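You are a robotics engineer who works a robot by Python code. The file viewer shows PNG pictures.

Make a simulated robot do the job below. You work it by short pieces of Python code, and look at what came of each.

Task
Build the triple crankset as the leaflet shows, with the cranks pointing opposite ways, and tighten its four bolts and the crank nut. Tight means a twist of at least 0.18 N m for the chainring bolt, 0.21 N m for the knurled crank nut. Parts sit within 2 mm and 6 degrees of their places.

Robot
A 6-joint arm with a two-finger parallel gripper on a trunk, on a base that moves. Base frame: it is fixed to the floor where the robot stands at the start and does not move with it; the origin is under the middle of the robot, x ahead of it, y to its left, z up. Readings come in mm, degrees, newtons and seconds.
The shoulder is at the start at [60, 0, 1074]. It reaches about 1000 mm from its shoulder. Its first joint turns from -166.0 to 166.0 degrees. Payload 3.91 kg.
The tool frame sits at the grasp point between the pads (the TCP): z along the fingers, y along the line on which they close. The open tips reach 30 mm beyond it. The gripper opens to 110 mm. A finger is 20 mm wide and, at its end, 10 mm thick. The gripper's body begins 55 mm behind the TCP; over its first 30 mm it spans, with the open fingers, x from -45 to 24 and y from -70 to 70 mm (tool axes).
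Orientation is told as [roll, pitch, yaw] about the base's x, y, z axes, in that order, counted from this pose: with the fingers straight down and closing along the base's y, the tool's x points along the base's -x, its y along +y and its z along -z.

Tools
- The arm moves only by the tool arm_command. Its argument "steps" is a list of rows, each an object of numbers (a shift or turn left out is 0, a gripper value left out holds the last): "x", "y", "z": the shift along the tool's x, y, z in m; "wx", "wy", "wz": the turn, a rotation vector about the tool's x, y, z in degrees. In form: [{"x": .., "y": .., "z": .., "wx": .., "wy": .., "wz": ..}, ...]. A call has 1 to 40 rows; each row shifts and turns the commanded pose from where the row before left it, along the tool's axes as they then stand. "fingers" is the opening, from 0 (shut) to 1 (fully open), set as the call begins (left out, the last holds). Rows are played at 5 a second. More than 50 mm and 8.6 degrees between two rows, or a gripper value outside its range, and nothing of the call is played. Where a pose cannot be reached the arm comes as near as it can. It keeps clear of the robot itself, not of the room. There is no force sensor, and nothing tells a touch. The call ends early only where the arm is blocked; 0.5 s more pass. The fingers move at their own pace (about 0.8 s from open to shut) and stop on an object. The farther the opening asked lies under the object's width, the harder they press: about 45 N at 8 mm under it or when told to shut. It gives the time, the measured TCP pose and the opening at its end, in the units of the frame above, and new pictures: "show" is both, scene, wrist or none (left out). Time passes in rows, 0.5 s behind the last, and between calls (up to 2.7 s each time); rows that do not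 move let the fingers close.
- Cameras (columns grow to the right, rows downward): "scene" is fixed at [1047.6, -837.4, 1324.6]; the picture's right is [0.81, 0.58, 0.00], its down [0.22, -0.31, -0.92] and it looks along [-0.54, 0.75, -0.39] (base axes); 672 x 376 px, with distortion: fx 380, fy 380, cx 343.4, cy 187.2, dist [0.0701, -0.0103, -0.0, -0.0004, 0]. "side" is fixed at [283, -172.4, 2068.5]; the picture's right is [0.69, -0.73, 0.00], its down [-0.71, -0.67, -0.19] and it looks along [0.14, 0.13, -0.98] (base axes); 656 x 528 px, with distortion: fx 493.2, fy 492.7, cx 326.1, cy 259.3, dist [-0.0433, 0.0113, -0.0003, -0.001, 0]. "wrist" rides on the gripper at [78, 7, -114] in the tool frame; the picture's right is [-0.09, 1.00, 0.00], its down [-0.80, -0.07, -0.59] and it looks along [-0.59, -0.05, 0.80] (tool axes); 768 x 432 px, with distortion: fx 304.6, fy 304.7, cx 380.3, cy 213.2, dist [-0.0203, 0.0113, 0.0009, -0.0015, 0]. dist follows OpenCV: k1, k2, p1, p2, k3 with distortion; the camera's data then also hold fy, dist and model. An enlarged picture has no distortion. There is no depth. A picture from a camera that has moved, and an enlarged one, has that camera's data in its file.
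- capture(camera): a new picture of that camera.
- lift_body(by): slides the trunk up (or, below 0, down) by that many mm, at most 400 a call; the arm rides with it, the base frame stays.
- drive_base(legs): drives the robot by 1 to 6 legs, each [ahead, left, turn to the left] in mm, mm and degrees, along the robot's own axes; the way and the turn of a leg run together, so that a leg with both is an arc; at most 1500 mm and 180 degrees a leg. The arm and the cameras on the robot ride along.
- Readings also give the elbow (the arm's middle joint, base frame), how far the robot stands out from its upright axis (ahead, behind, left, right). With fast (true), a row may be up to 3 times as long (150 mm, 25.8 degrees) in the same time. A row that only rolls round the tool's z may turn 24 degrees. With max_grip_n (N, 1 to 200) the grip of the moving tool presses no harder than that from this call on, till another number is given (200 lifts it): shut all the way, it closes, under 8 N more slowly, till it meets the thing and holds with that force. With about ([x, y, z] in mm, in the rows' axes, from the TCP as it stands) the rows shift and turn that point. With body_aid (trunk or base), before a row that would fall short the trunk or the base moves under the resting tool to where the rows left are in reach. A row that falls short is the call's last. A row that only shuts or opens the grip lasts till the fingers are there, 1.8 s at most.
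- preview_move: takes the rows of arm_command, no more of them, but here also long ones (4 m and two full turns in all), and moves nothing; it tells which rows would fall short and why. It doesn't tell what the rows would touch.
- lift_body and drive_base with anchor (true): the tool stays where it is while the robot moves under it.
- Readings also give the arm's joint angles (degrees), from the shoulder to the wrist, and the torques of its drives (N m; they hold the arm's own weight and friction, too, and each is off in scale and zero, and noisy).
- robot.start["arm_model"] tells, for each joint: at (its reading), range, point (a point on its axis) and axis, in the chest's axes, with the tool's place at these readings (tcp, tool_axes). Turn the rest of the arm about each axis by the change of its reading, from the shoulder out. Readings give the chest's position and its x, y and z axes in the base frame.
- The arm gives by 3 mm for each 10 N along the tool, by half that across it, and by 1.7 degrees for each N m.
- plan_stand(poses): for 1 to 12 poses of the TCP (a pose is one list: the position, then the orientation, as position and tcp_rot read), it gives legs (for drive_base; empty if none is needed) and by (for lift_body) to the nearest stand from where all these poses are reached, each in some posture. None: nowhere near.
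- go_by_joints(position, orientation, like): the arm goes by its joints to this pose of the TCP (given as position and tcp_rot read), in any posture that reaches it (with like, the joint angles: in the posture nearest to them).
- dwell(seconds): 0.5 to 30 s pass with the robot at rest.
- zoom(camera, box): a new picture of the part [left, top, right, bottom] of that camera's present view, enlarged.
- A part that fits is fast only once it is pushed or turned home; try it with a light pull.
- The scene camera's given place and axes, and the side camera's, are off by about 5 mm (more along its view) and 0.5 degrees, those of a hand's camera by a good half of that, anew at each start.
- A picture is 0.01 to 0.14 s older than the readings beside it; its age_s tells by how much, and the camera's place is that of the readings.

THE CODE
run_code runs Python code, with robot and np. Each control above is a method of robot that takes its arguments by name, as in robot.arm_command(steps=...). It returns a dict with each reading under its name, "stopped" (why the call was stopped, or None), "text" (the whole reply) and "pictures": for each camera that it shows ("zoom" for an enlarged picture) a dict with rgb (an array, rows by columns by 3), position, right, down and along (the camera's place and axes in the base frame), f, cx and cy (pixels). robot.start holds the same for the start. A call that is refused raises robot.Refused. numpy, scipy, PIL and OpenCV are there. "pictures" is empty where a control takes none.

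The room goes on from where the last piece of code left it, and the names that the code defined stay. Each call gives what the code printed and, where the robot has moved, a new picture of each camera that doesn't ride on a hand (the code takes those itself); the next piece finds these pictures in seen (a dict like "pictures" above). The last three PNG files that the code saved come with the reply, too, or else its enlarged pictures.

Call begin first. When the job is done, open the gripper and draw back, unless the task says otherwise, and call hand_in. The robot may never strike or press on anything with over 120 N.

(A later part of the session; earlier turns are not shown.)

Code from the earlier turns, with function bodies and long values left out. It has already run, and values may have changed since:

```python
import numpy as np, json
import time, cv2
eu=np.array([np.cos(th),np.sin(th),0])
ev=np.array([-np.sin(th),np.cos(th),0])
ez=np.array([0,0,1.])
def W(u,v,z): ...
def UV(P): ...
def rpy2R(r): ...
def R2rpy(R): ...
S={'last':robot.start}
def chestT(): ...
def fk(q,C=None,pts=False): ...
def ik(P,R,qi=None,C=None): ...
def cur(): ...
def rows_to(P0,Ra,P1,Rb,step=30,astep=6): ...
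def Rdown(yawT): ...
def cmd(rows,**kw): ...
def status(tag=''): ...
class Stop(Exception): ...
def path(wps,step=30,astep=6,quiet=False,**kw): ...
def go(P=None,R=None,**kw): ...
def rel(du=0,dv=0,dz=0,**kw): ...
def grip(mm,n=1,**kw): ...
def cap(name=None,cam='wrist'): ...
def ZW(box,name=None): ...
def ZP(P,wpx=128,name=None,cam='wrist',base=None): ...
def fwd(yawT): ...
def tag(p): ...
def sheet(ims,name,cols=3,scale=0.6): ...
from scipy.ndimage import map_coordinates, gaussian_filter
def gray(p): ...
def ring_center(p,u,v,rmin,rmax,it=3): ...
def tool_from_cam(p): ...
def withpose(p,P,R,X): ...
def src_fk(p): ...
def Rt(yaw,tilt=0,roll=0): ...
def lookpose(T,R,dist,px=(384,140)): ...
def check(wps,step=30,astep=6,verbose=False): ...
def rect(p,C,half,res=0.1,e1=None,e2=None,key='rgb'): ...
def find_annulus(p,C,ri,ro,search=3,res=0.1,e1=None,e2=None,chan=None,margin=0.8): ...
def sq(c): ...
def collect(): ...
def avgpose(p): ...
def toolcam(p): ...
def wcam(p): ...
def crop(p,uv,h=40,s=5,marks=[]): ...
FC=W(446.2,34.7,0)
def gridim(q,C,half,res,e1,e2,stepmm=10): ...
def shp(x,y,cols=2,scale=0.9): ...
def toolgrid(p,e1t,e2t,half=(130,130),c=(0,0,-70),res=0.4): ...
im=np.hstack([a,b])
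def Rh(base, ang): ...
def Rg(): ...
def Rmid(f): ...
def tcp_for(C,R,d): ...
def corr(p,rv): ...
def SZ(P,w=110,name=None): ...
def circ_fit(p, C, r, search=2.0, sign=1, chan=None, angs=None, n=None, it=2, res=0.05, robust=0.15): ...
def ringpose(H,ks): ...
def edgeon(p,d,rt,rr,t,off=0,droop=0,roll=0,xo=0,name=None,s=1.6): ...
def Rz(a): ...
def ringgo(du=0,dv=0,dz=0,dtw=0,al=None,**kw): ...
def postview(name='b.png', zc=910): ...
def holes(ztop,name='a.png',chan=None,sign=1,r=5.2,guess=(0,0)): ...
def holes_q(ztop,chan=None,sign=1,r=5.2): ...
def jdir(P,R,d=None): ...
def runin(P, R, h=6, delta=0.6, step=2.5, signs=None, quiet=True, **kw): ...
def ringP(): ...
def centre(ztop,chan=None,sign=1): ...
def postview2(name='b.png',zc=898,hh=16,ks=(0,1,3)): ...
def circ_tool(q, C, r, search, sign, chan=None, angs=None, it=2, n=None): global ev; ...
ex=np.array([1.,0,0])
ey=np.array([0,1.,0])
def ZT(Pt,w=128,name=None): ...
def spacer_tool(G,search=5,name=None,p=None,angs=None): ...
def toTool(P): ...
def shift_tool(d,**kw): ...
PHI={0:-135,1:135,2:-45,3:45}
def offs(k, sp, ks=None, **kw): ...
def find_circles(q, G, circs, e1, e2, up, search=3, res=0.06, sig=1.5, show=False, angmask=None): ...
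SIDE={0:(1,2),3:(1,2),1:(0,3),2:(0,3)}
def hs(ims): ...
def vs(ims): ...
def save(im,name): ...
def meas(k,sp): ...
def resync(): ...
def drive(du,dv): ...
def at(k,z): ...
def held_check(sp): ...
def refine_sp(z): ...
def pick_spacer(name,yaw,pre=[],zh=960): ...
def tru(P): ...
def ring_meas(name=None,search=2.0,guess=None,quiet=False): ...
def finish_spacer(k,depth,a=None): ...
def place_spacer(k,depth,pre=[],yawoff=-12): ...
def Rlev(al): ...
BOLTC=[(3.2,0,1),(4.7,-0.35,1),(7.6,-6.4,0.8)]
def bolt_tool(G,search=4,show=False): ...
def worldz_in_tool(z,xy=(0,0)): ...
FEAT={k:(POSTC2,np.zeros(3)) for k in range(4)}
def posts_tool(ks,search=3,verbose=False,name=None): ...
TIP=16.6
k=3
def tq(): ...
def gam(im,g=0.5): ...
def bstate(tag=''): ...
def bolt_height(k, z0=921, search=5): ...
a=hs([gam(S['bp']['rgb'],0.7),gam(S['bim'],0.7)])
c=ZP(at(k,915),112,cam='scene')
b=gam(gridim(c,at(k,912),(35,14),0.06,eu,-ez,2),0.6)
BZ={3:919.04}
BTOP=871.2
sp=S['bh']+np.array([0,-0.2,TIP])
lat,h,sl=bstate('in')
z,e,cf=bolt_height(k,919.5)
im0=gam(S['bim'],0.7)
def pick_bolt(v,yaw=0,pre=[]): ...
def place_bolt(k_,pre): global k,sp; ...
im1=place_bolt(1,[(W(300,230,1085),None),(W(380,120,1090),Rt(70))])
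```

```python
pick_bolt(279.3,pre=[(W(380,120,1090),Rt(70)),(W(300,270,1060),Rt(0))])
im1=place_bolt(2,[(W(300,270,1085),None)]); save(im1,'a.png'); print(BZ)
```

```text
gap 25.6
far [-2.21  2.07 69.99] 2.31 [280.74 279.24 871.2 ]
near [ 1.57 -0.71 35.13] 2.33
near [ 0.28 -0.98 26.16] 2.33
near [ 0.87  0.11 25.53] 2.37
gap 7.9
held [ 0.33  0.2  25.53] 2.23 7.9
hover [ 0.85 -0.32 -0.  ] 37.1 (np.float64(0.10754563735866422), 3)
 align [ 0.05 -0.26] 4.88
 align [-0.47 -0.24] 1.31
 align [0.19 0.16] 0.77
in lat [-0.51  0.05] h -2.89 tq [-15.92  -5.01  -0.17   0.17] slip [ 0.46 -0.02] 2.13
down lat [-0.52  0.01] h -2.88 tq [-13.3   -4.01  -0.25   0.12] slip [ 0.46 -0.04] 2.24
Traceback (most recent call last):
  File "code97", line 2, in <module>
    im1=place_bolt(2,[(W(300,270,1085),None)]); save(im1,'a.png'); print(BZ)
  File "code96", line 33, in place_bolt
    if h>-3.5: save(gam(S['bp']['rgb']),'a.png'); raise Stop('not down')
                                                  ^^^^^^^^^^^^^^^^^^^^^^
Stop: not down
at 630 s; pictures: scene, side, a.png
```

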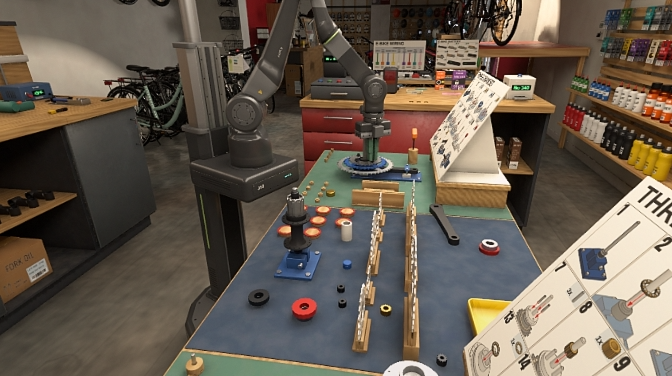

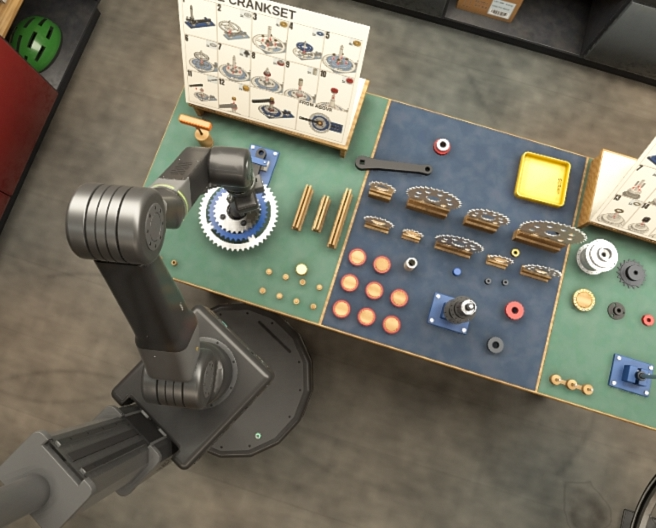

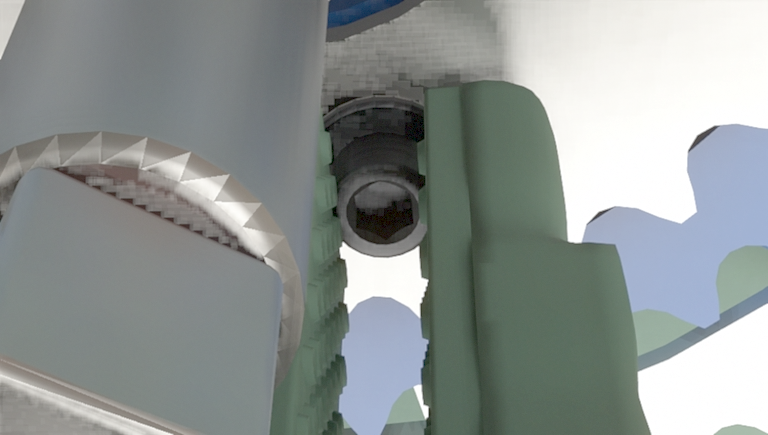

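```python
shift_tool([0,0,-2.2],quiet=True); grip(22); rel(dz=25,step=8,quiet=True)
z,e,cf=bolt_height(k,919.5); print('head top',round(z,2),round(e,2),round(cf,2)); BZ[k]=z; im=gam(S['bim'],0.7)
rel(dz=1090-S['P'][2],step=25,quiet=True)
go(W(560,150,1090),Rt(0))
c=ZP(FC+925*ez,112,cam='scene'); b=gam(gridim(c,FC+912*ez,(50,22),0.1,eu,-ez,2),0.7)
save(vs([im,b]),'a.png')
b=gridim(c,FC+1000*ez,(25,22),0.1,eu,-ez,2); c2=ZP(FC+980*ez,112,cam='scene'); save(gridim(c2,FC+1000*ez,(25,22),0.07,eu,-ez,2),'b.png')
```

```text
gap 21.8
head top 919.6 0.02 2.4
 uvz [ 560.44  150.3  1091.4 ] err [0.44 0.3  1.4 ] rerr [-0.2  0.2  0.4] gap 21.8 q [-50.7  34.4  73.7   0.   71.8  24.5] t 636.3
at 636 s; pictures: scene, side, a.png, b.png
```

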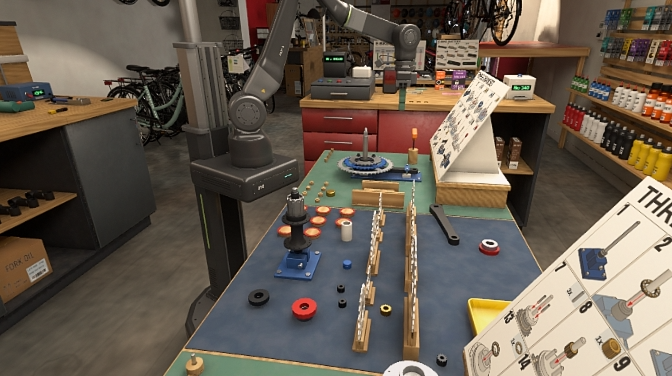

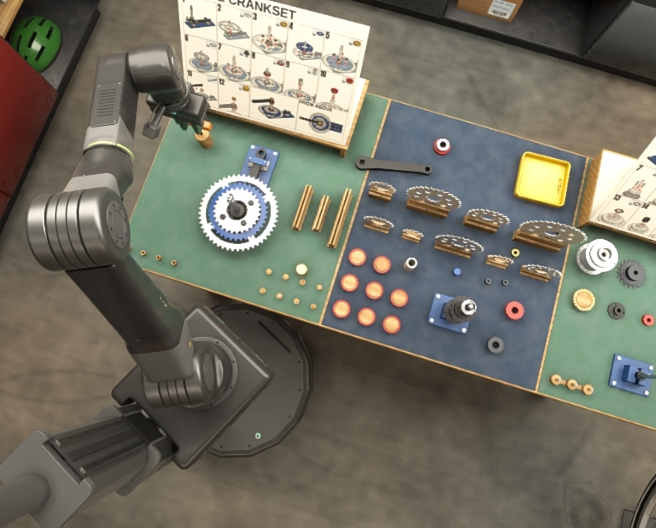

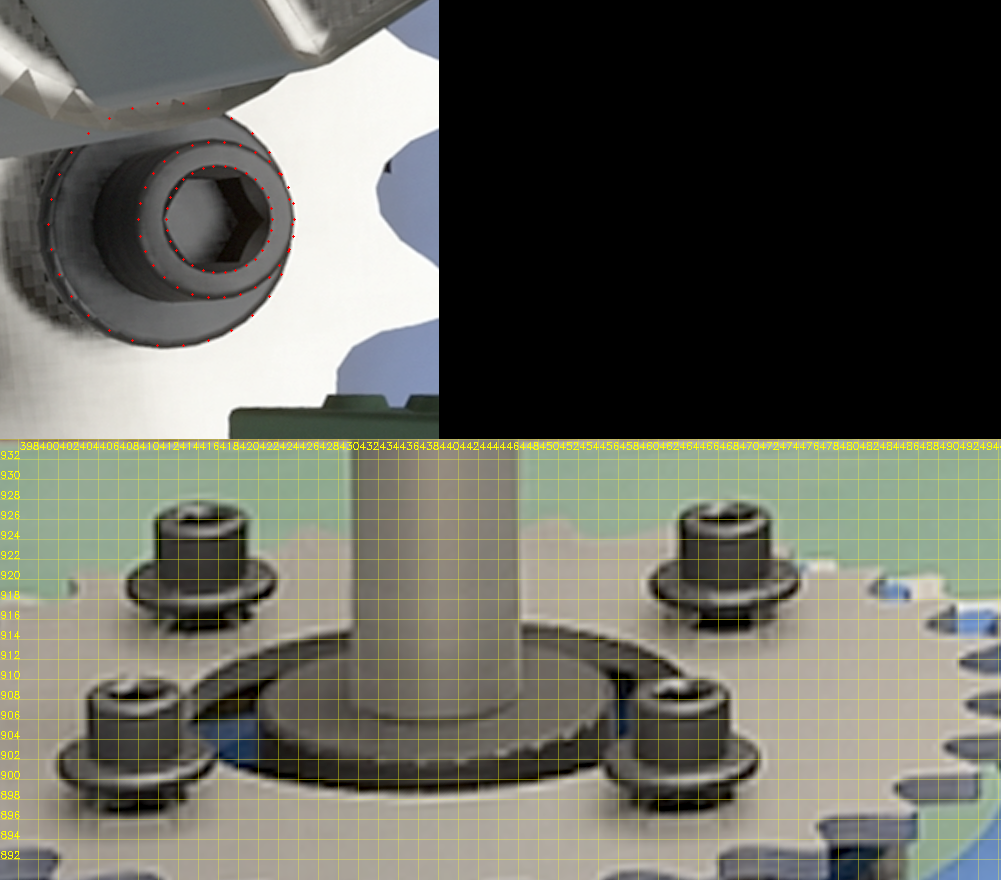

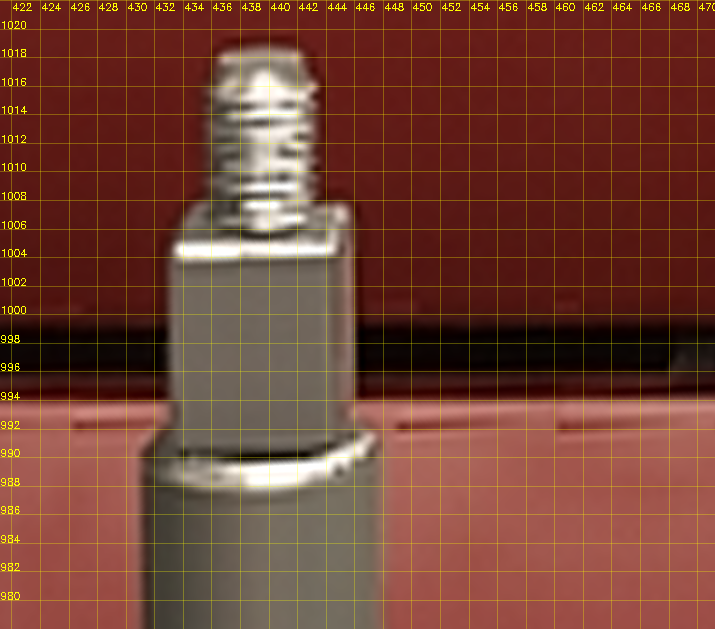

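```python
grip(100,max_grip_n=200)
go(tru(W(611.5,190,1030)),Rt(0),step=15)
p=ZT([0,0,60],256); q=wcam(p)
a=gridim(q,W(611.5,190,973),(55,22),0.1,-ev,-eu,5); save(a,'a.png')
c=ZP(W(611,190,930),112,cam='scene'); save(gridim(c,W(606,190,925),(25,70),0.15,eu,-ez,5),'b.png')
```

```text
gap 99.9
 uvz [ 614.3   190.67 1029.7 ] err [1.66 0.53 0.65] rerr [ 0.  -0.2  0.4] gap 99.9 q [-52.1  45.6  65.1  -0.1  69.1  26. ] t 639.1
at 639 s; pictures: scene, side, a.png, b.png
```

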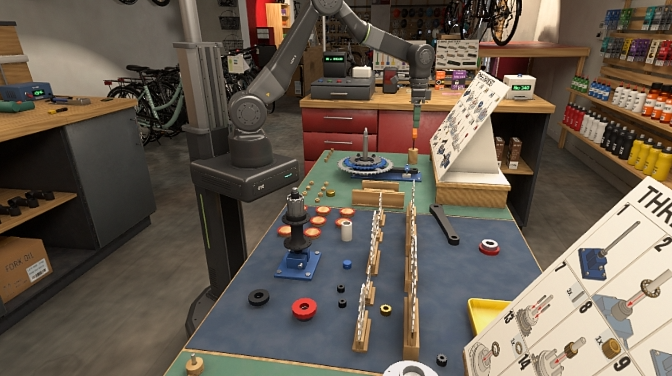

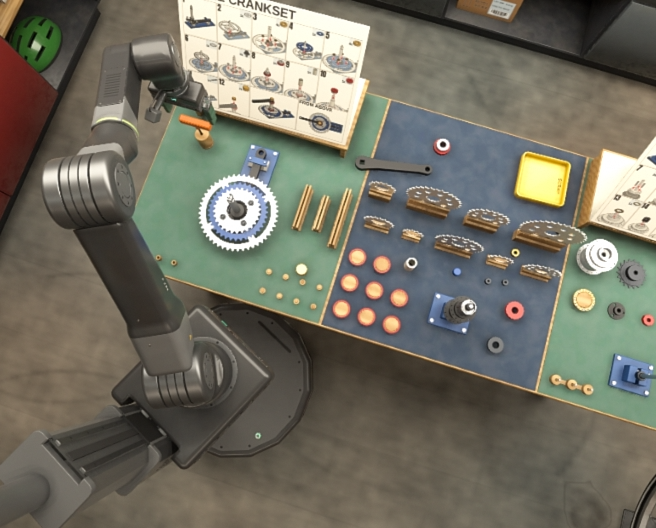

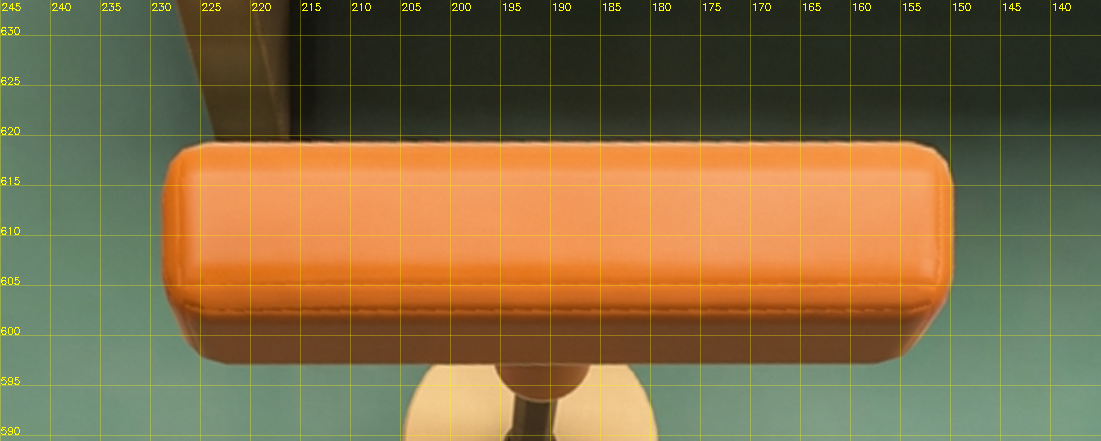

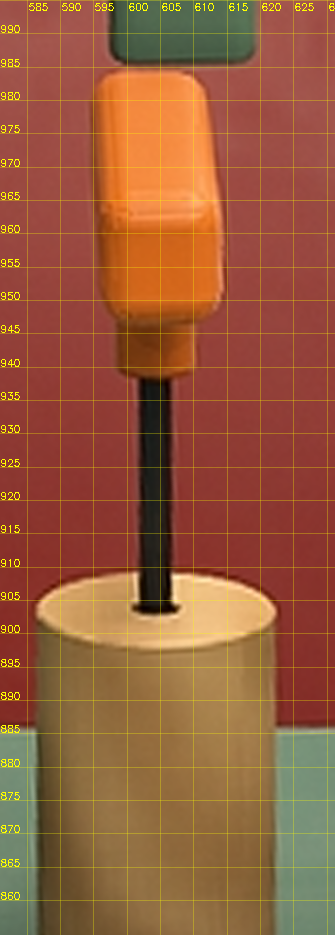

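```python
KEY0=W(611.4,189.4,988.5)
go(tru(KEY0+12*ez),step=10); go(tru(KEY0),step=5); go(tru(KEY0),step=5)
S['keypose']=(avgpose(cap()),S['P'].copy(),S['R'].copy()); print(UV(S['keypose'][0][0]))
grip(0,n=5,max_grip_n=200); print(tq())
rel(dz=10,step=3); print(tq()); rel(dz=65,step=8); print(tq())
p=ZT([0,0,110],128,'a.png')
c=ZP(W(611,190,985),130,cam='scene'); save(gridim(c,W(606,190,985),(25,70),0.15,eu,-ez,5),'b.png')
```

```text
uvz [611.13 189.   999.8 ] err [ 0.17 -0.16  0.36] rerr [ 0.  -0.2  0.4] gap 99.9 q [-52.1  47.4  67.3  -0.1  65.   25.9] t 640.0
 uvz [611.85 189.32 989.6 ] err [ 0.9  -0.35  0.83] rerr [ 0.  -0.2  0.4] gap 99.9 q [-52.1  48.2  67.7  -0.1  63.8  26. ] t 641.1
 uvz [611.98 189.36 989.6 ] err [1.08 0.07 0.85] rerr [ 0.  -0.2  0.4] gap 99.9 q [-52.1  48.3  67.7  -0.1  63.8  26. ] t 641.3
[611.59 189.82 988.52]
gap 79.0
[-24.41  -7.92  -0.08   0.12]
 uvz [612.11 189.41 998.6 ] err [ 1.22  0.11 -0.15] rerr [-0.2  0.1  0.2] gap 79.0 q [-52.1  47.6  66.9  -0.2  65.5  26. ] t 644.1
[-24.11  -8.64  -0.18   0.15]
 uvz [ 609.88  188.95 1063.6 ] err [-1.02 -0.35 -0.15] rerr [-0.2 -0.   0.2] gap 79.0 q [-52.1  43.3  63.4  -0.1  73.2  25.9] t 646.5
[-24.08  -8.69  -0.19   0.07]
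at 647 s; pictures: scene, side, a.png, b.png
```

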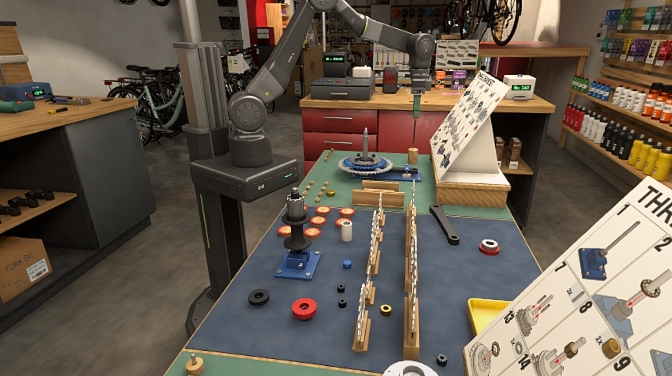

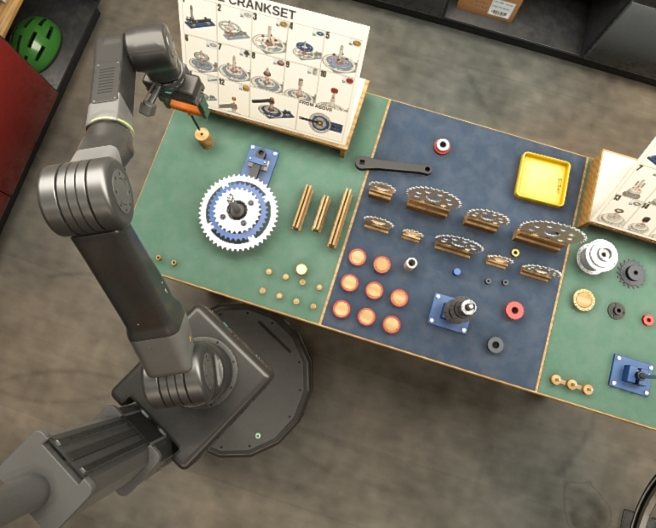

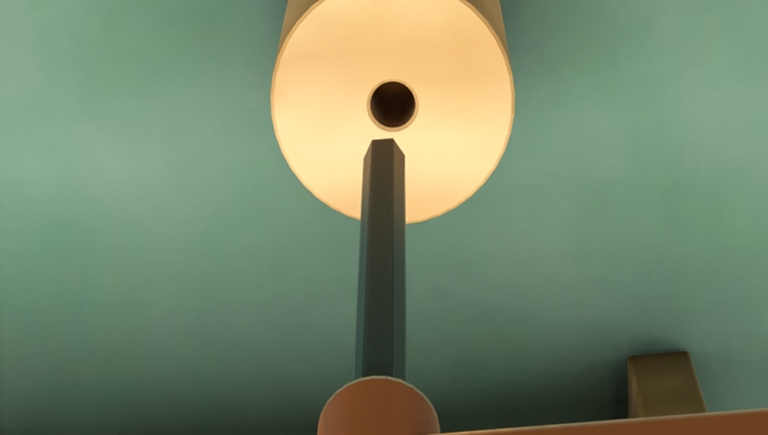

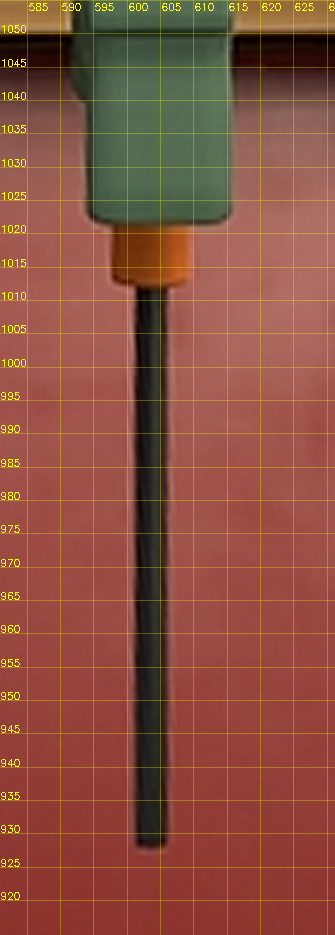

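```python
KZ=135.4
p=ZT([0,0,KZ]); q=toolcam(p); a=gridim(q,np.array([0,0,KZ]),(8,8),0.03,ey,-ex,1)
save(gam(a,0.7),'a.png')
go(W(540,150,1120),Rt(0),step=15)
ims=[]
for yw in (0,90,-90):
    go(None,Rt(yw),astep=8); P,R=avgpose(cap()); c=ZP(P-110*ez,112,cam='scene'); ims.append(gridim(c,P-100*ez-6*eu,(8,45),0.11,eu,-ez,5))
    g=rect(c,P-100*ez-6*eu,(8,45),0.05,eu,-ez).mean(2); out=[]
    for zz in (-20,30):
        row=g[int((45+zz)/0.05)-20:int((45+zz)/0.05)+20].mean(0); m=row<(row.min()+np.median(row))/2+3; xs=np.where(m)[0]; out.append(((xs[0]+xs[-1])/2*0.05-8,(xs[-1]-xs[0])*0.05))
    print(yw,np.round(out,2),UV(P-S['P']))
save(hs(ims),'b.png')
```

```text
uvz [ 541.75  150.36 1121.7 ] err [1.75 0.36 1.7 ] rerr [-0.2 -0.   0.2] gap 79.0 q [-51.7  30.6  74.8  -0.2  74.7  25.6] t 648.4
 uvz [ 541.88  150.41 1121.8 ] err [1.88 0.41 1.8 ] rerr [-0.2 -0.   0.2] gap 79.0 q [-51.7  30.6  74.7  -0.2  74.7  25.5] t 648.6
0 [[-1.95  4.5 ]
 [-2.02  4.65]] [0.85 0.01 0.94]
 uvz [ 540.23  150.22 1120.8 ] err [0.23 0.22 0.8 ] rerr [-0.3 -0.   0.1] gap 79.0 q [-51.7  30.6  74.8  -0.3  74.6 -64.2] t 651.4
90 [[-2.    5.  ]
 [-1.88  5.15]] [ 0.77 -0.48  0.32]
 uvz [ 539.96  150.35 1120.4 ] err [-0.04  0.35  0.4 ] rerr [-0.1  0.1 -0.1] gap 79.0 q [-51.6  30.6  74.8   0.   74.7 115.8] t 656.4
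-90 [[-1.47  5.05]
 [-1.35  5.2 ]] [-0.23  0.27 -0.01]
at 656 s; pictures: scene, side, a.png, b.png
```

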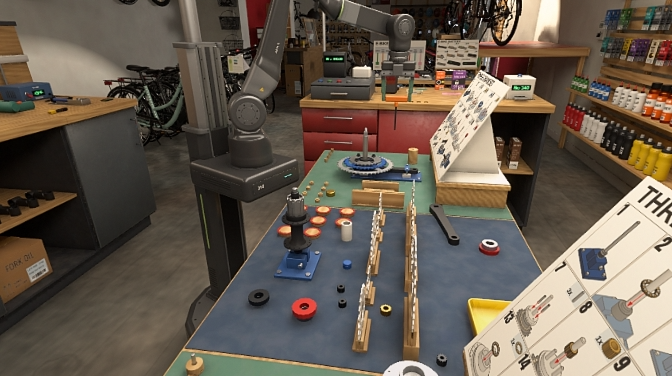

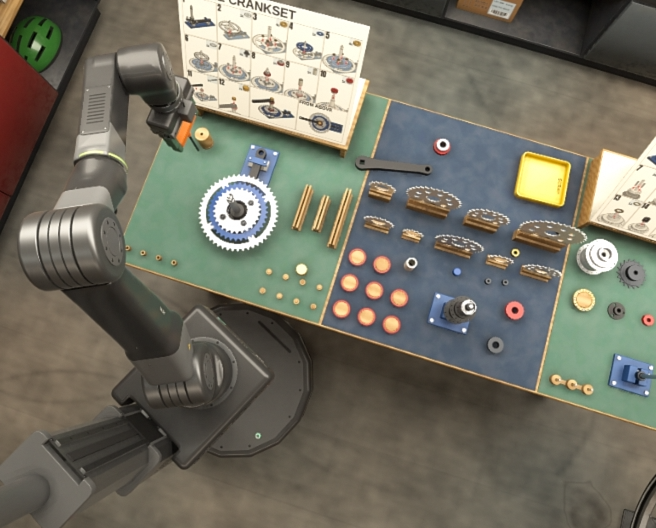

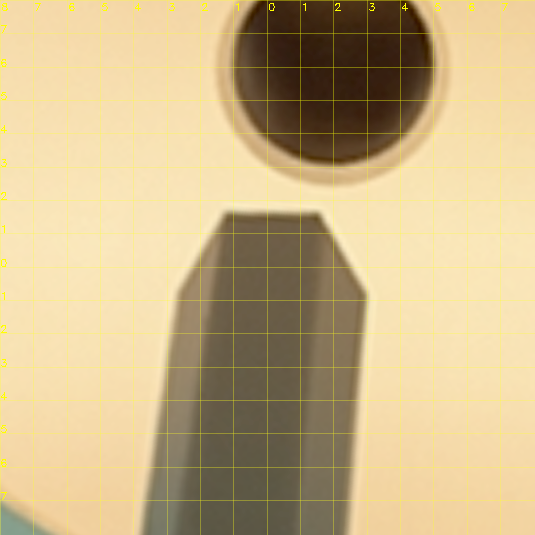

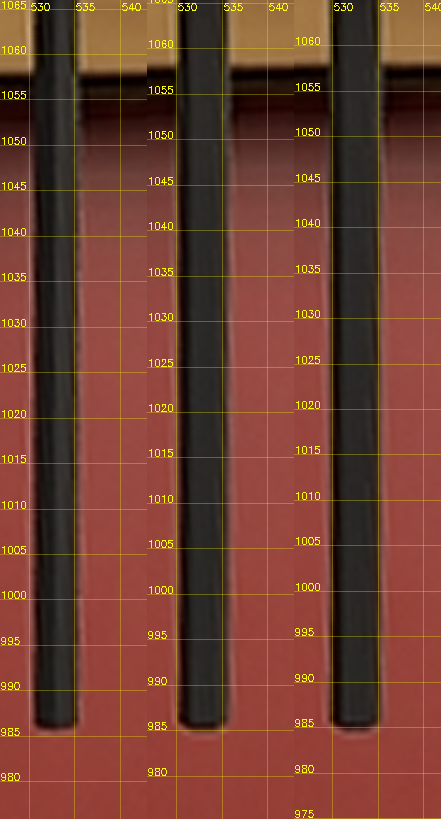

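```python
KT=np.array([-0.85,0.12,135.2])
for j in range(4): BZ[j]=919.0
SC0=ZP(FC+925*ez,112,cam='scene'); SCOFF=W(-6.6,0,-1.3)
def scene_now():
    p=ZP(FC+925*ez,112,cam='scene'); return p
def bolt_drop(k,p=None):
    p=p or scene_now(); C=at(k,914.0)+SCOFF
    def f(pp,h):
        g=rect(pp,C,(8.5,h),0.05,eu,-ez).astype(np.float32).mean(2); g=np.log(g+20); return gaussian_filter(g,3,order=(1,0))
    t=f(SC0,5.0); g=f(p,9.5); m=np.ones_like(t); m[:110,105:236]=0
    sc=np.array([ (t*g[i:i+t.shape[0]]*m).sum()/np.sqrt((t*t*m).sum()*(g[i:i+t.shape[0]]**2*m).sum()) for i in range(g.shape[0]-t.shape[0])])
    return (sc.argmax()-90)*0.05,round(float(sc.max()),2)
KS={'T':None,'yaw':None}
def keypose(T,yaw): R=Rt(yaw); return T-R@KT,R
def keygo(T=None,yaw=None,step=10,astep=8,quiet=True):
    T0,y0=KS['T'],KS['yaw']; T=T0 if T is None else T; yaw=y0 if yaw is None else yaw
    n=int(max(1,np.ceil(abs(yaw-y0)/astep),np.ceil(np.linalg.norm(T-T0)/step)))
    r=path([keypose(T0+(T-T0)*i/n,y0+(yaw-y0)*i/n) for i in range(1,n+1)],step=49,astep=8.5,quiet=quiet); KS['T'],KS['yaw']=T,yaw; return r
def key_state(k,search=3,verbose=True,tagS=''):
    b=cap(); P,R=avgpose(b); up=R.T@ez; G=R.T@(at(k,BZ[k])-P); p=ZT(G); q=toolcam(p)
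    e1=np.cross(ey,up); e1/=np.linalg.norm(e1); e2=np.cross(up,e1)
    C,sc,cf,im=find_circles(q,G,BOLTC,e1,e2,up,search=search,show=True); S['bim']=im; S['bp']=p
    d=C-KT; h=-d@up; lat=R@(d+h*up)
    if verbose: print(tagS,'lat',UV(lat)[:2],'h',round(h,2),'cf',round(cf,1),'tq',tq(),'zerr',round((P+R@KT)[2]-KS['T'][2],1))
    return lat,h,cf
KS['yaw']=-90; KS['T']=S['P']+S['R']@KT
k=3
keygo(W(530,130,1040),PHI[k]+18,step=20); keygo(at(k,1040),step=20); keygo(at(k,926),step=15)
lat,h,cf=key_state(k); 
for it in range(6):
    keygo(KS['T']+lat*0.7-ez*(h-1.5)*0.8); lat,h,cf=key_state(k)
    if np.linalg.norm(lat)<0.35 and h<2.3: break
save(hs([gam(S['bp']['rgb'],0.7),gam(S['bim'],0.7)]),'a.png'); ZP(at(k,985),140,'b.png',cam='scene'); print([bolt_drop(j) for j in range(4)])
```

```text
lat [0.34 2.27] h 8.27 cf 2.0 tq [-15.47  -8.08  -0.04   0.11] zerr 1.3
 lat [-0.17 -0.46] h 1.88 cf 1.9 tq [-15.3   -8.05  -0.1    0.07] zerr 0.3
 lat [-0.28 -0.51] h 2.04 cf 2.0 tq [-15.79  -7.82  -0.14   0.13] zerr 0.8
 lat [-0.24 -0.85] h 1.25 cf 1.9 tq [-14.93  -7.61  -0.19   0.15] zerr 0.4
 lat [-0.28 -0.07] h 1.49 cf 1.9 tq [-15.75  -7.84  -0.06   0.06] zerr 0.4
[(np.float64(0.0), 0.96), (np.float64(0.0), 0.98), (np.float64(0.0), 0.98), (np.float64(0.0), 0.98)]
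at 666 s; pictures: scene, side, a.png, b.png
```

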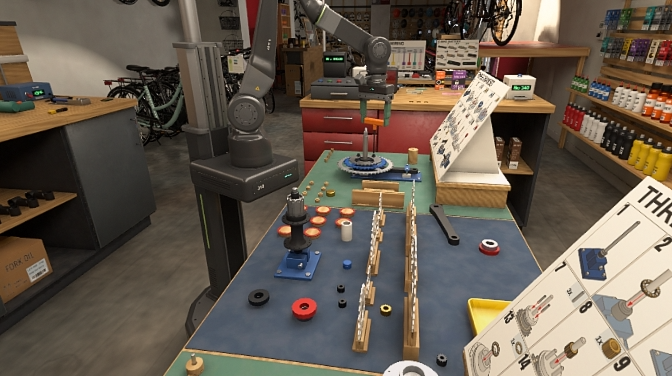

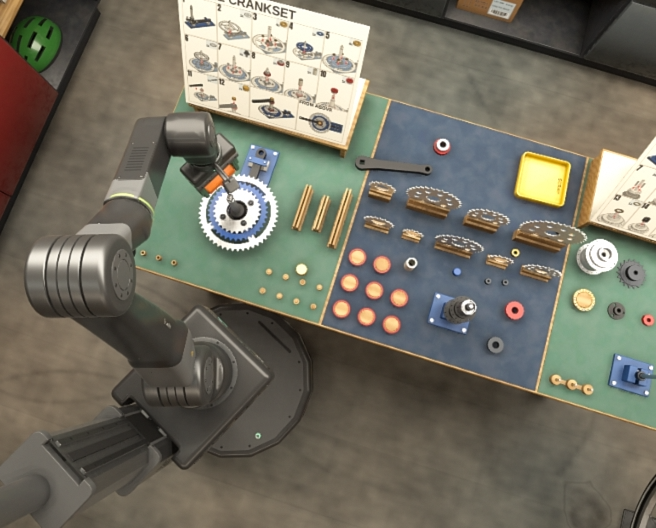

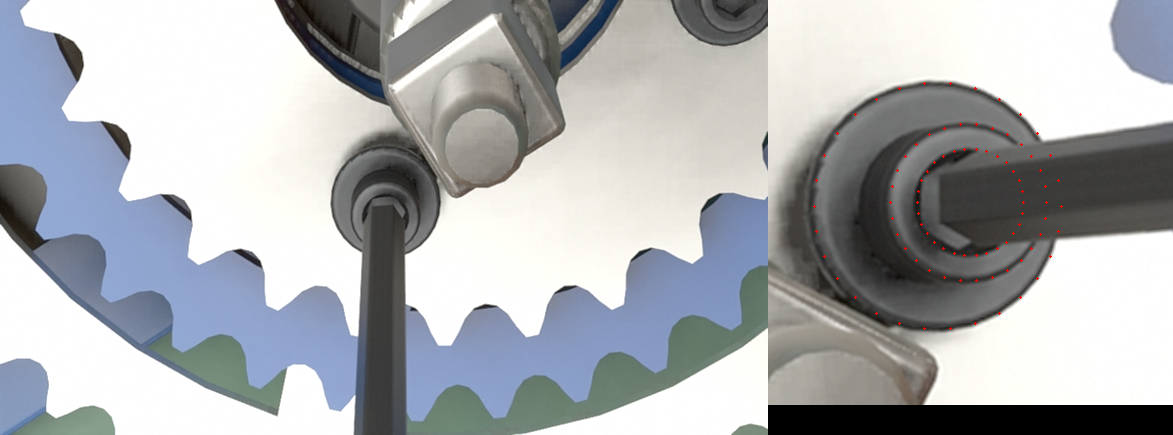

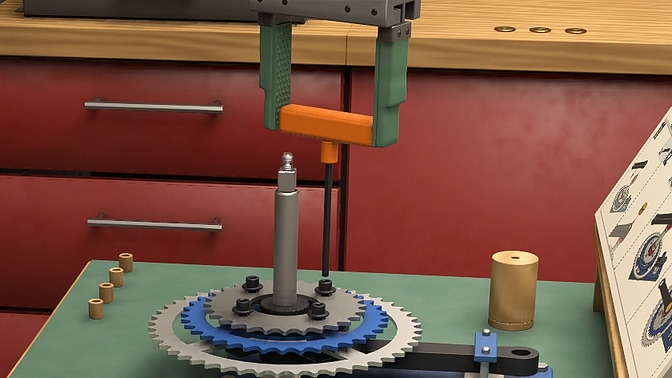

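```python
for i in range(6):
    keygo(KS['T']-1.3*ez+(lat*0.5 if i==0 else 0),step=1.3); lat,h,cf=key_state(k)
    if (KS['T'][2]-BZ[k])-h<-1.8: break
save(hs([gam(S['bp']['rgb'],0.7),gam(S['bim'],0.7)]),'a.png'); print(KS['T'][2],bolt_drop(k))
```

```text
lat [-0.22 -0.28] h 0.53 cf 2.0 tq [-14.9   -7.57  -0.22   0.16] zerr 0.8
 lat [0.67 0.35] h -0.24 cf 1.8 tq [-15.67  -7.59  -0.16   0.08] zerr 1.3
 lat [0.78 0.12] h -1.25 cf 1.7 tq [-15.14  -7.56  -0.17   0.12] zerr 1.6
 lat [ 0.13 -0.31] h -2.89 cf 1.9 tq [-15.37  -7.13  -0.13   0.06] zerr 1.3
 lat [-0.43 -0.63] h -5.14 cf 2.0 tq [-14.88  -7.53   0.16   0.07] zerr 0.3
 lat [-0.26 -0.42] h -5.11 cf 1.9 tq [-14.79  -7.58   0.08   0.14] zerr 1.6
912.2486036296299 (np.float64(0.0), 0.9)
at 670 s; pictures: scene, side, a.png
```

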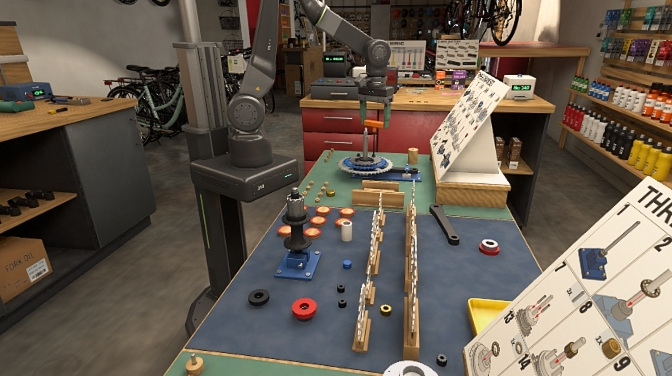

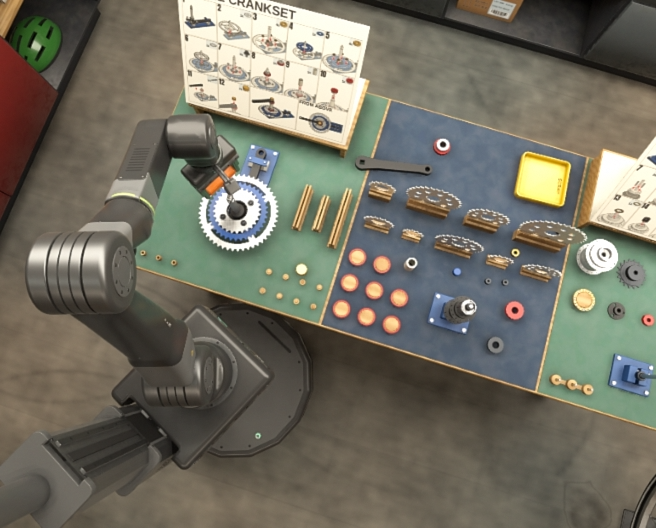

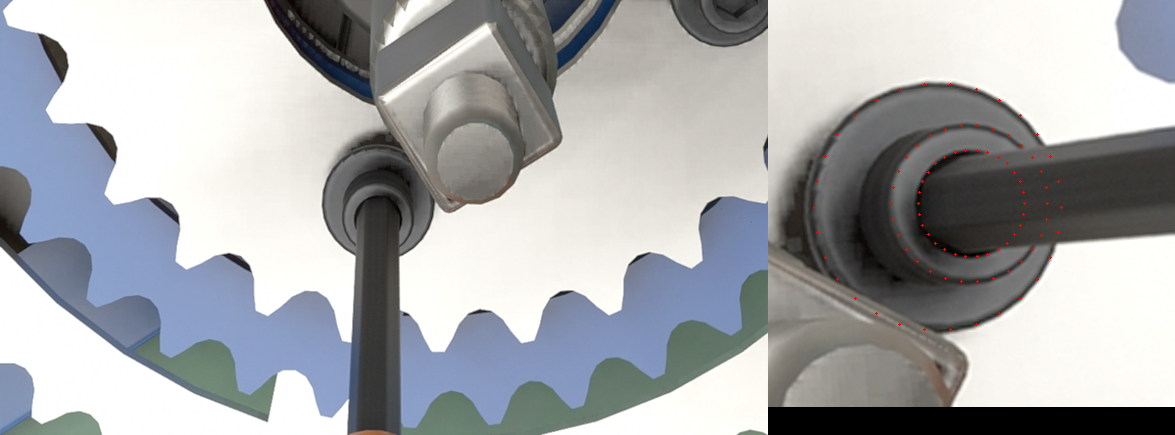

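```python
for g in (-9,-36,-63):
    keygo(yaw=PHI[k]+g); print(g,tq(),bolt_drop(k)); status()
lat,h,cf=key_state(k); save(hs([gam(S['bp']['rgb'],0.7),gam(S['bim'],0.7)]),'a.png'); ZP(at(k,985),140,'b.png',cam='scene');
```

```text
-9 [-14.56  -5.95   0.22   0.11] (np.float64(0.05), 0.96)
 uvz [ 474.88   60.67 1049.4 ] err [ 2.8  -0.58  1.95] rerr [ 0.28 -0.04  0.  ] gap 79.0 q [-44.5  25.4  95.8   0.2  58.7 -17.4] t 670.8
-36 [-14.82  -7.73   0.09   0.12] (np.float64(0.05), 0.94)
 uvz [ 472.06   60.39 1049.2 ] err [ 0.18 -1.21  1.75] rerr [-0.27 -0.24 -0.1 ] gap 79.0 q [-44.8  25.3  96.   -0.2  58.5  10.2] t 671.9
-63 [-14.51  -6.42   0.13   0.08] (np.float64(0.15000000000000002), 0.9)
 uvz [ 471.88   60.25 1049.1 ] err [ 0.03 -1.75  1.65] rerr [ 0.   -0.32  0.2 ] gap 79.0 q [-44.8  25.3  96.   -0.2  58.4  36.9] t 673.0
 lat [-0.73  0.32] h -5.75 cf 2.1 tq [-14.51  -6.42   0.13   0.08] zerr 1.0
at 673 s; pictures: scene, side, a.png, b.png
```

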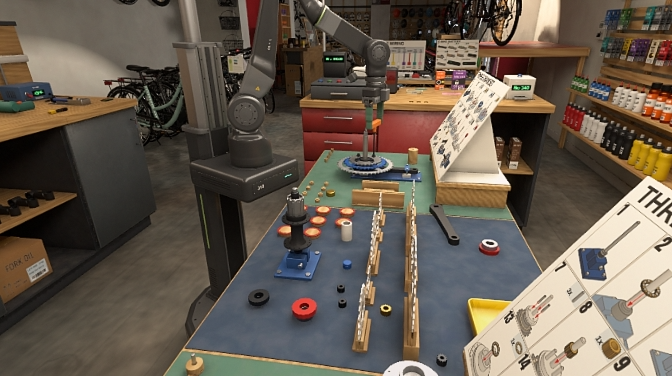

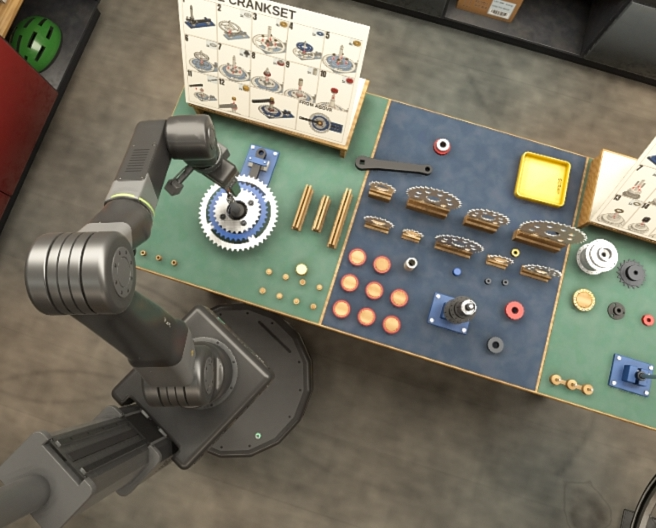

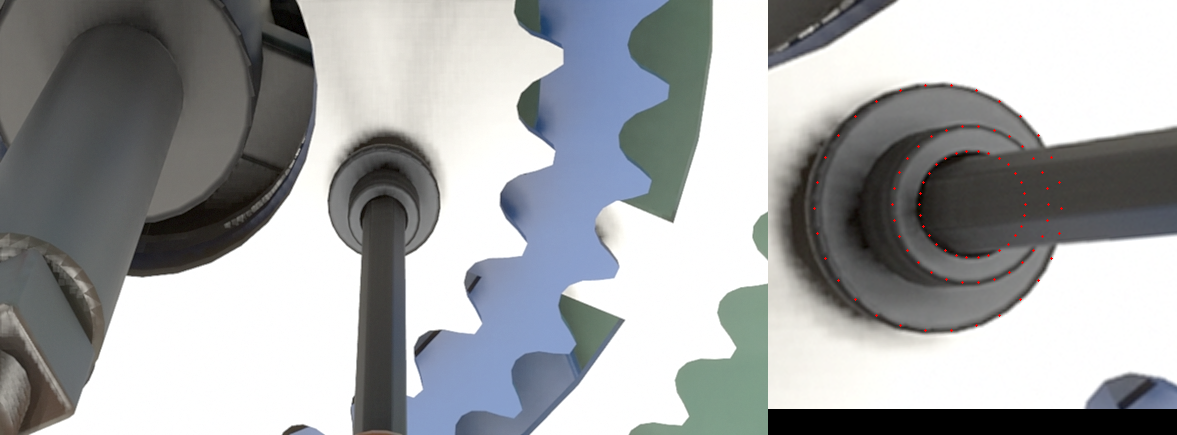

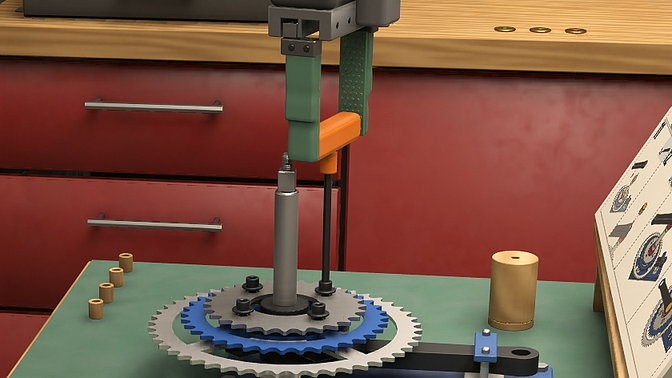

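```python
def hex_phase(k):
    # direction of the socket's corners (table frame, mod 60), from the rim of the hexagon
    p=S['bp']; q=toolcam(p); P,R=avgpose(p); up=R.T@ez; e1=R.T@eu; e2=R.T@ev
    C=find_circles(q,R.T@(at(k,BZ[k])-P),BOLTC,e1,e2,up,search=3)[0]-0.45*up
    im=rect(q,C,4,0.03,e1,e2); g=np.log(im.astype(np.float32).mean(2)+15); gx=gaussian_filter(g,2.5,order=(0,1)); gy=gaussian_filter(g,2.5,order=(1,0))
    a=np.arange(-133,134)*0.03; XX,YY=np.meshgrid(a,a); rr=np.hypot(XX,YY); an=np.arctan2(gy,gx); w=np.hypot(gx,gy)*((rr>2.0)&(rr<2.85))
    z=(w*np.exp(6j*an)).sum()/w.sum(); return (np.degrees(np.angle(z))/6+30)%60,abs(z),im
BZ[k]=918.8
keygo(yaw=KS['yaw']+1.5); keygo(KS['T']+ez*(944-KS['T'][2]),step=5)
keygo(yaw=PHI[k]+60); lat,h,cf=key_state(k); ph,c,im=hex_phase(k); print('corner dir',ph,c,'key yaw for it',(ph+30)%60,'now',KS['yaw']%60)
save(hs([gam(S['bp']['rgb'],0.7),gam(im,0.6)]),'a.png')
```

```text
lat [ 0.86 -1.08] h 25.49 cf 1.8 tq [-14.2   -8.09  -0.22   0.13] zerr 0.3
corner dir 20.877048 0.6365238 key yaw for it 50.87705 now 45
at 679 s; pictures: scene, side, a.png
```

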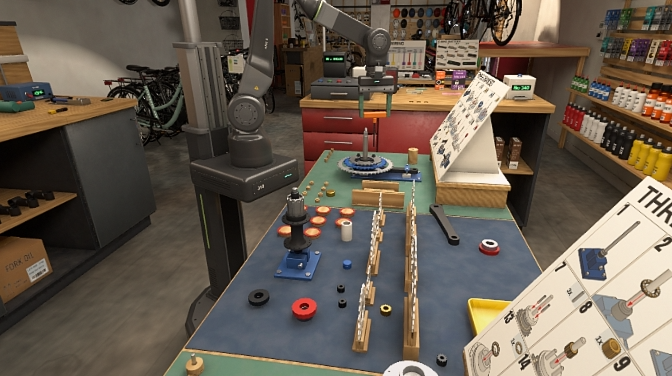

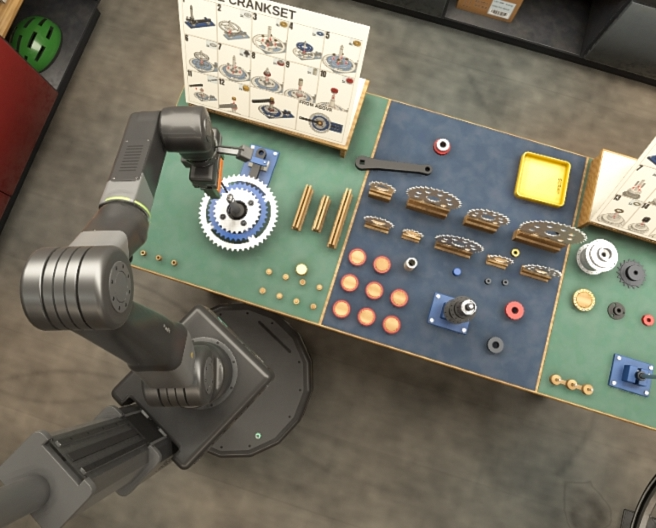

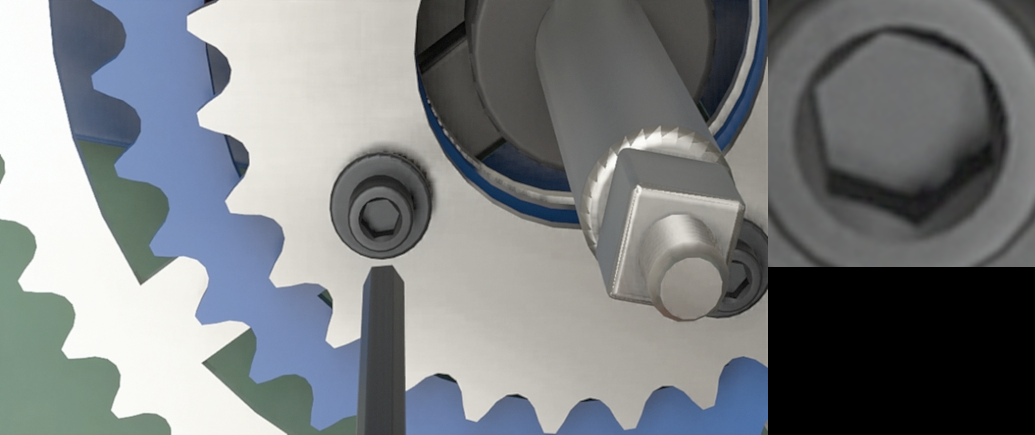

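```python
DROP={j:0.0 for j in range(4)}; DROP[3]=0.15
def engage(k,yaw,verbose=False):
    keygo(yaw=yaw); keygo(KS['T']+ez*(BZ[k]+2.0-KS['T'][2]),step=8)
    for attempt in range(3):
        for it in range(6):
            lat,h,cf=key_state(k,verbose=verbose); assert cf>1.25
            if np.linalg.norm(lat)<0.5 and h<2.6: break
            keygo(KS['T']+lat*0.6-ez*(h-1.5)*0.7)
        keygo(KS['T']+lat*0.6-ez*(h+3.6),step=1.4); lat,h,cf=key_state(k,verbose=verbose)
        if h>-2.2:
            for dy,w in((5,0.7),(-10,0.7),(5,0.7)):
                keygo(KS['T']+lat*w,KS['yaw']+dy,astep=3); lat,h,cf=key_state(k,tagS='wiggle')
                if h<-2.2: break
        if h<-2.2:
            keygo(KS['T']+lat*0.3-ez*(h+4.9),step=1.4); return True
        keygo(KS['T']+ez*5.0,yaw)
    raise Stop('key does not enter')
def t7(n=1):
    v=[S['last']['joint torques'][6]]
    for i in range(n-1): S['last']=robot.dwell(seconds=0.5); v.append(S['last']['joint torques'][6])
    return float(np.mean(v))
def stroke(k,y0,y1,fine=None,lim=0.25,pitch=1.0):
    engage(k,y0); log=[]
    if fine is None:
        n=3
        for i in range(1,n+1):
            keygo(KS['T']-ez*pitch*(y0-y1)/360/n,y0+(y1-y0)*i/n); log.append(t7())
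            if abs(log[-1]-0.11)>lim: print('torque',log); return True
    else:
        while KS['yaw']>y1+0.01:
            keygo(KS['T']-ez*pitch*fine/360,max(KS['yaw']-fine,y1)); log.append(t7())
            if abs(log[-1]-0.11)>lim*0.6 and abs(t7(3)-0.11)>lim*0.6: print('torque at',KS['yaw'],np.array(log[-12:])); return True
    d,c=bolt_drop(k); DROP[k]=d; BZ[k]=919.0-d; print('bolt',k,'drop',round(d,2),c,'t7 mean/max',np.mean(log).round(2),np.max(log))
    keygo(yaw=KS['yaw']+3); keygo(KS['T']+ez*(BZ[k]+3.5-KS['T'][2]),step=4); return False
for i in range(4):
    if stroke(3,PHI[3]+62,PHI[3]-64): break
```

```text
bolt 3 drop 0.55 0.93 t7 mean/max 0.14 0.16
wiggle lat [-0.12 -0.51] h -2.78 cf 1.7 tq [-15.65  -7.46  -0.23   0.16] zerr 1.4
bolt 3 drop 0.85 0.8 t7 mean/max 0.09 0.12
wiggle lat [-0.05 -0.67] h -3.11 cf 1.9 tq [-14.83  -8.07  -0.22   0.06] zerr 1.7
bolt 3 drop 1.25 0.89 t7 mean/max 0.12 0.18
bolt 3 drop 1.5 0.85 t7 mean/max 0.1 0.12
at 731 s; pictures: scene, side, 1553_zoom.png, 1556_zoom.png, 1562_zoom.png
```

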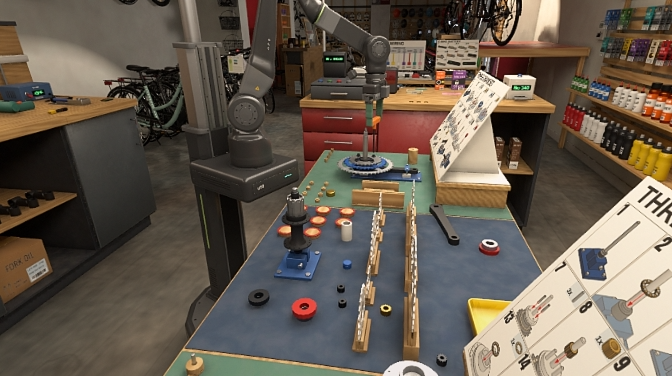

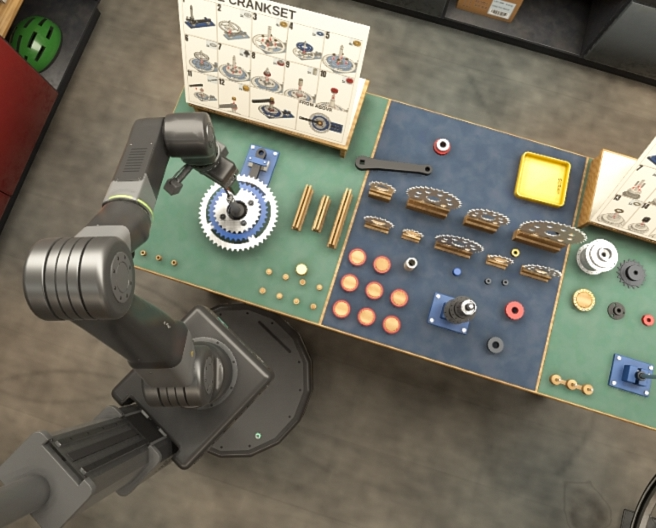

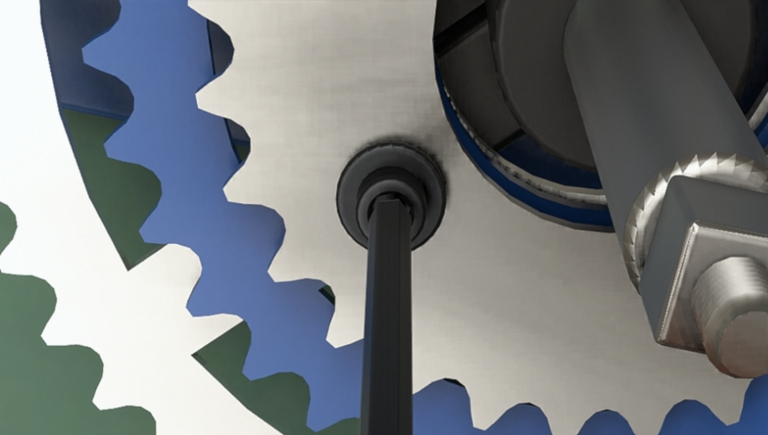

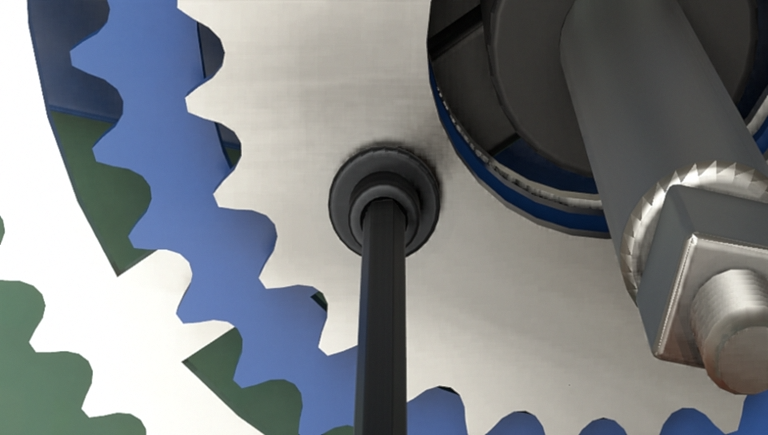

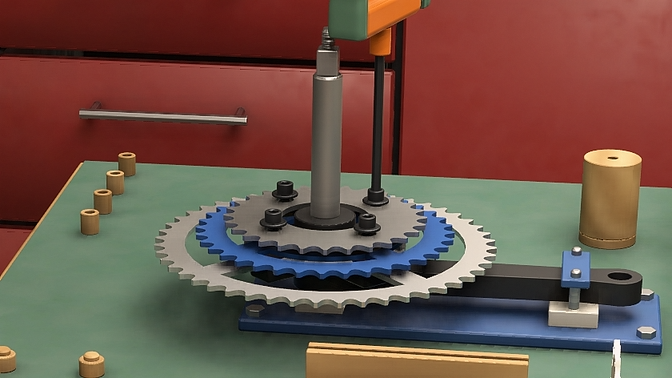

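```python
def tiny(): save(np.zeros((8,8,3),np.uint8),'a.png')
t0=time.time()
hit=stroke(3,PHI[3]+62,PHI[3]-64)
for i in range(5):
    if hit: break
    hit=stroke(3,PHI[3]+62,PHI[3]-64,fine=3)
print(hit,KS['yaw']-PHI[3],bolt_drop(3),t7(4),time.time()-t0); status()
c=scene_now(); save(gam(gridim(c,at(3,912)+SCOFF,(20,10),0.06,eu,-ez,2),0.7),'a.png')
```

```text
bolt 3 drop 1.8 0.83 t7 mean/max 0.11 0.12
bolt 3 drop 2.1 0.75 t7 mean/max 0.1 0.16
bolt 3 drop 2.4 0.81 t7 mean/max 0.11 0.17
bolt 3 drop 2.75 0.71 t7 mean/max 0.12 0.18
bolt 3 drop 3.0 0.75 t7 mean/max 0.11 0.17
bolt 3 drop 3.4 0.75 t7 mean/max 0.11 0.18
False -61 (np.float64(3.4000000000000004), 0.76) 0.12 351.27436232566833
 uvz [ 472.36   61.91 1059.2 ] err [ 3.49 -4.    4.9 ] rerr [-0.25 -0.14  0.5 ] gap 79.0 q [-44.8  24.5  95.1  -0.3  60.3  34.5] t 895.9
at 896 s; pictures: scene, side, a.png
```

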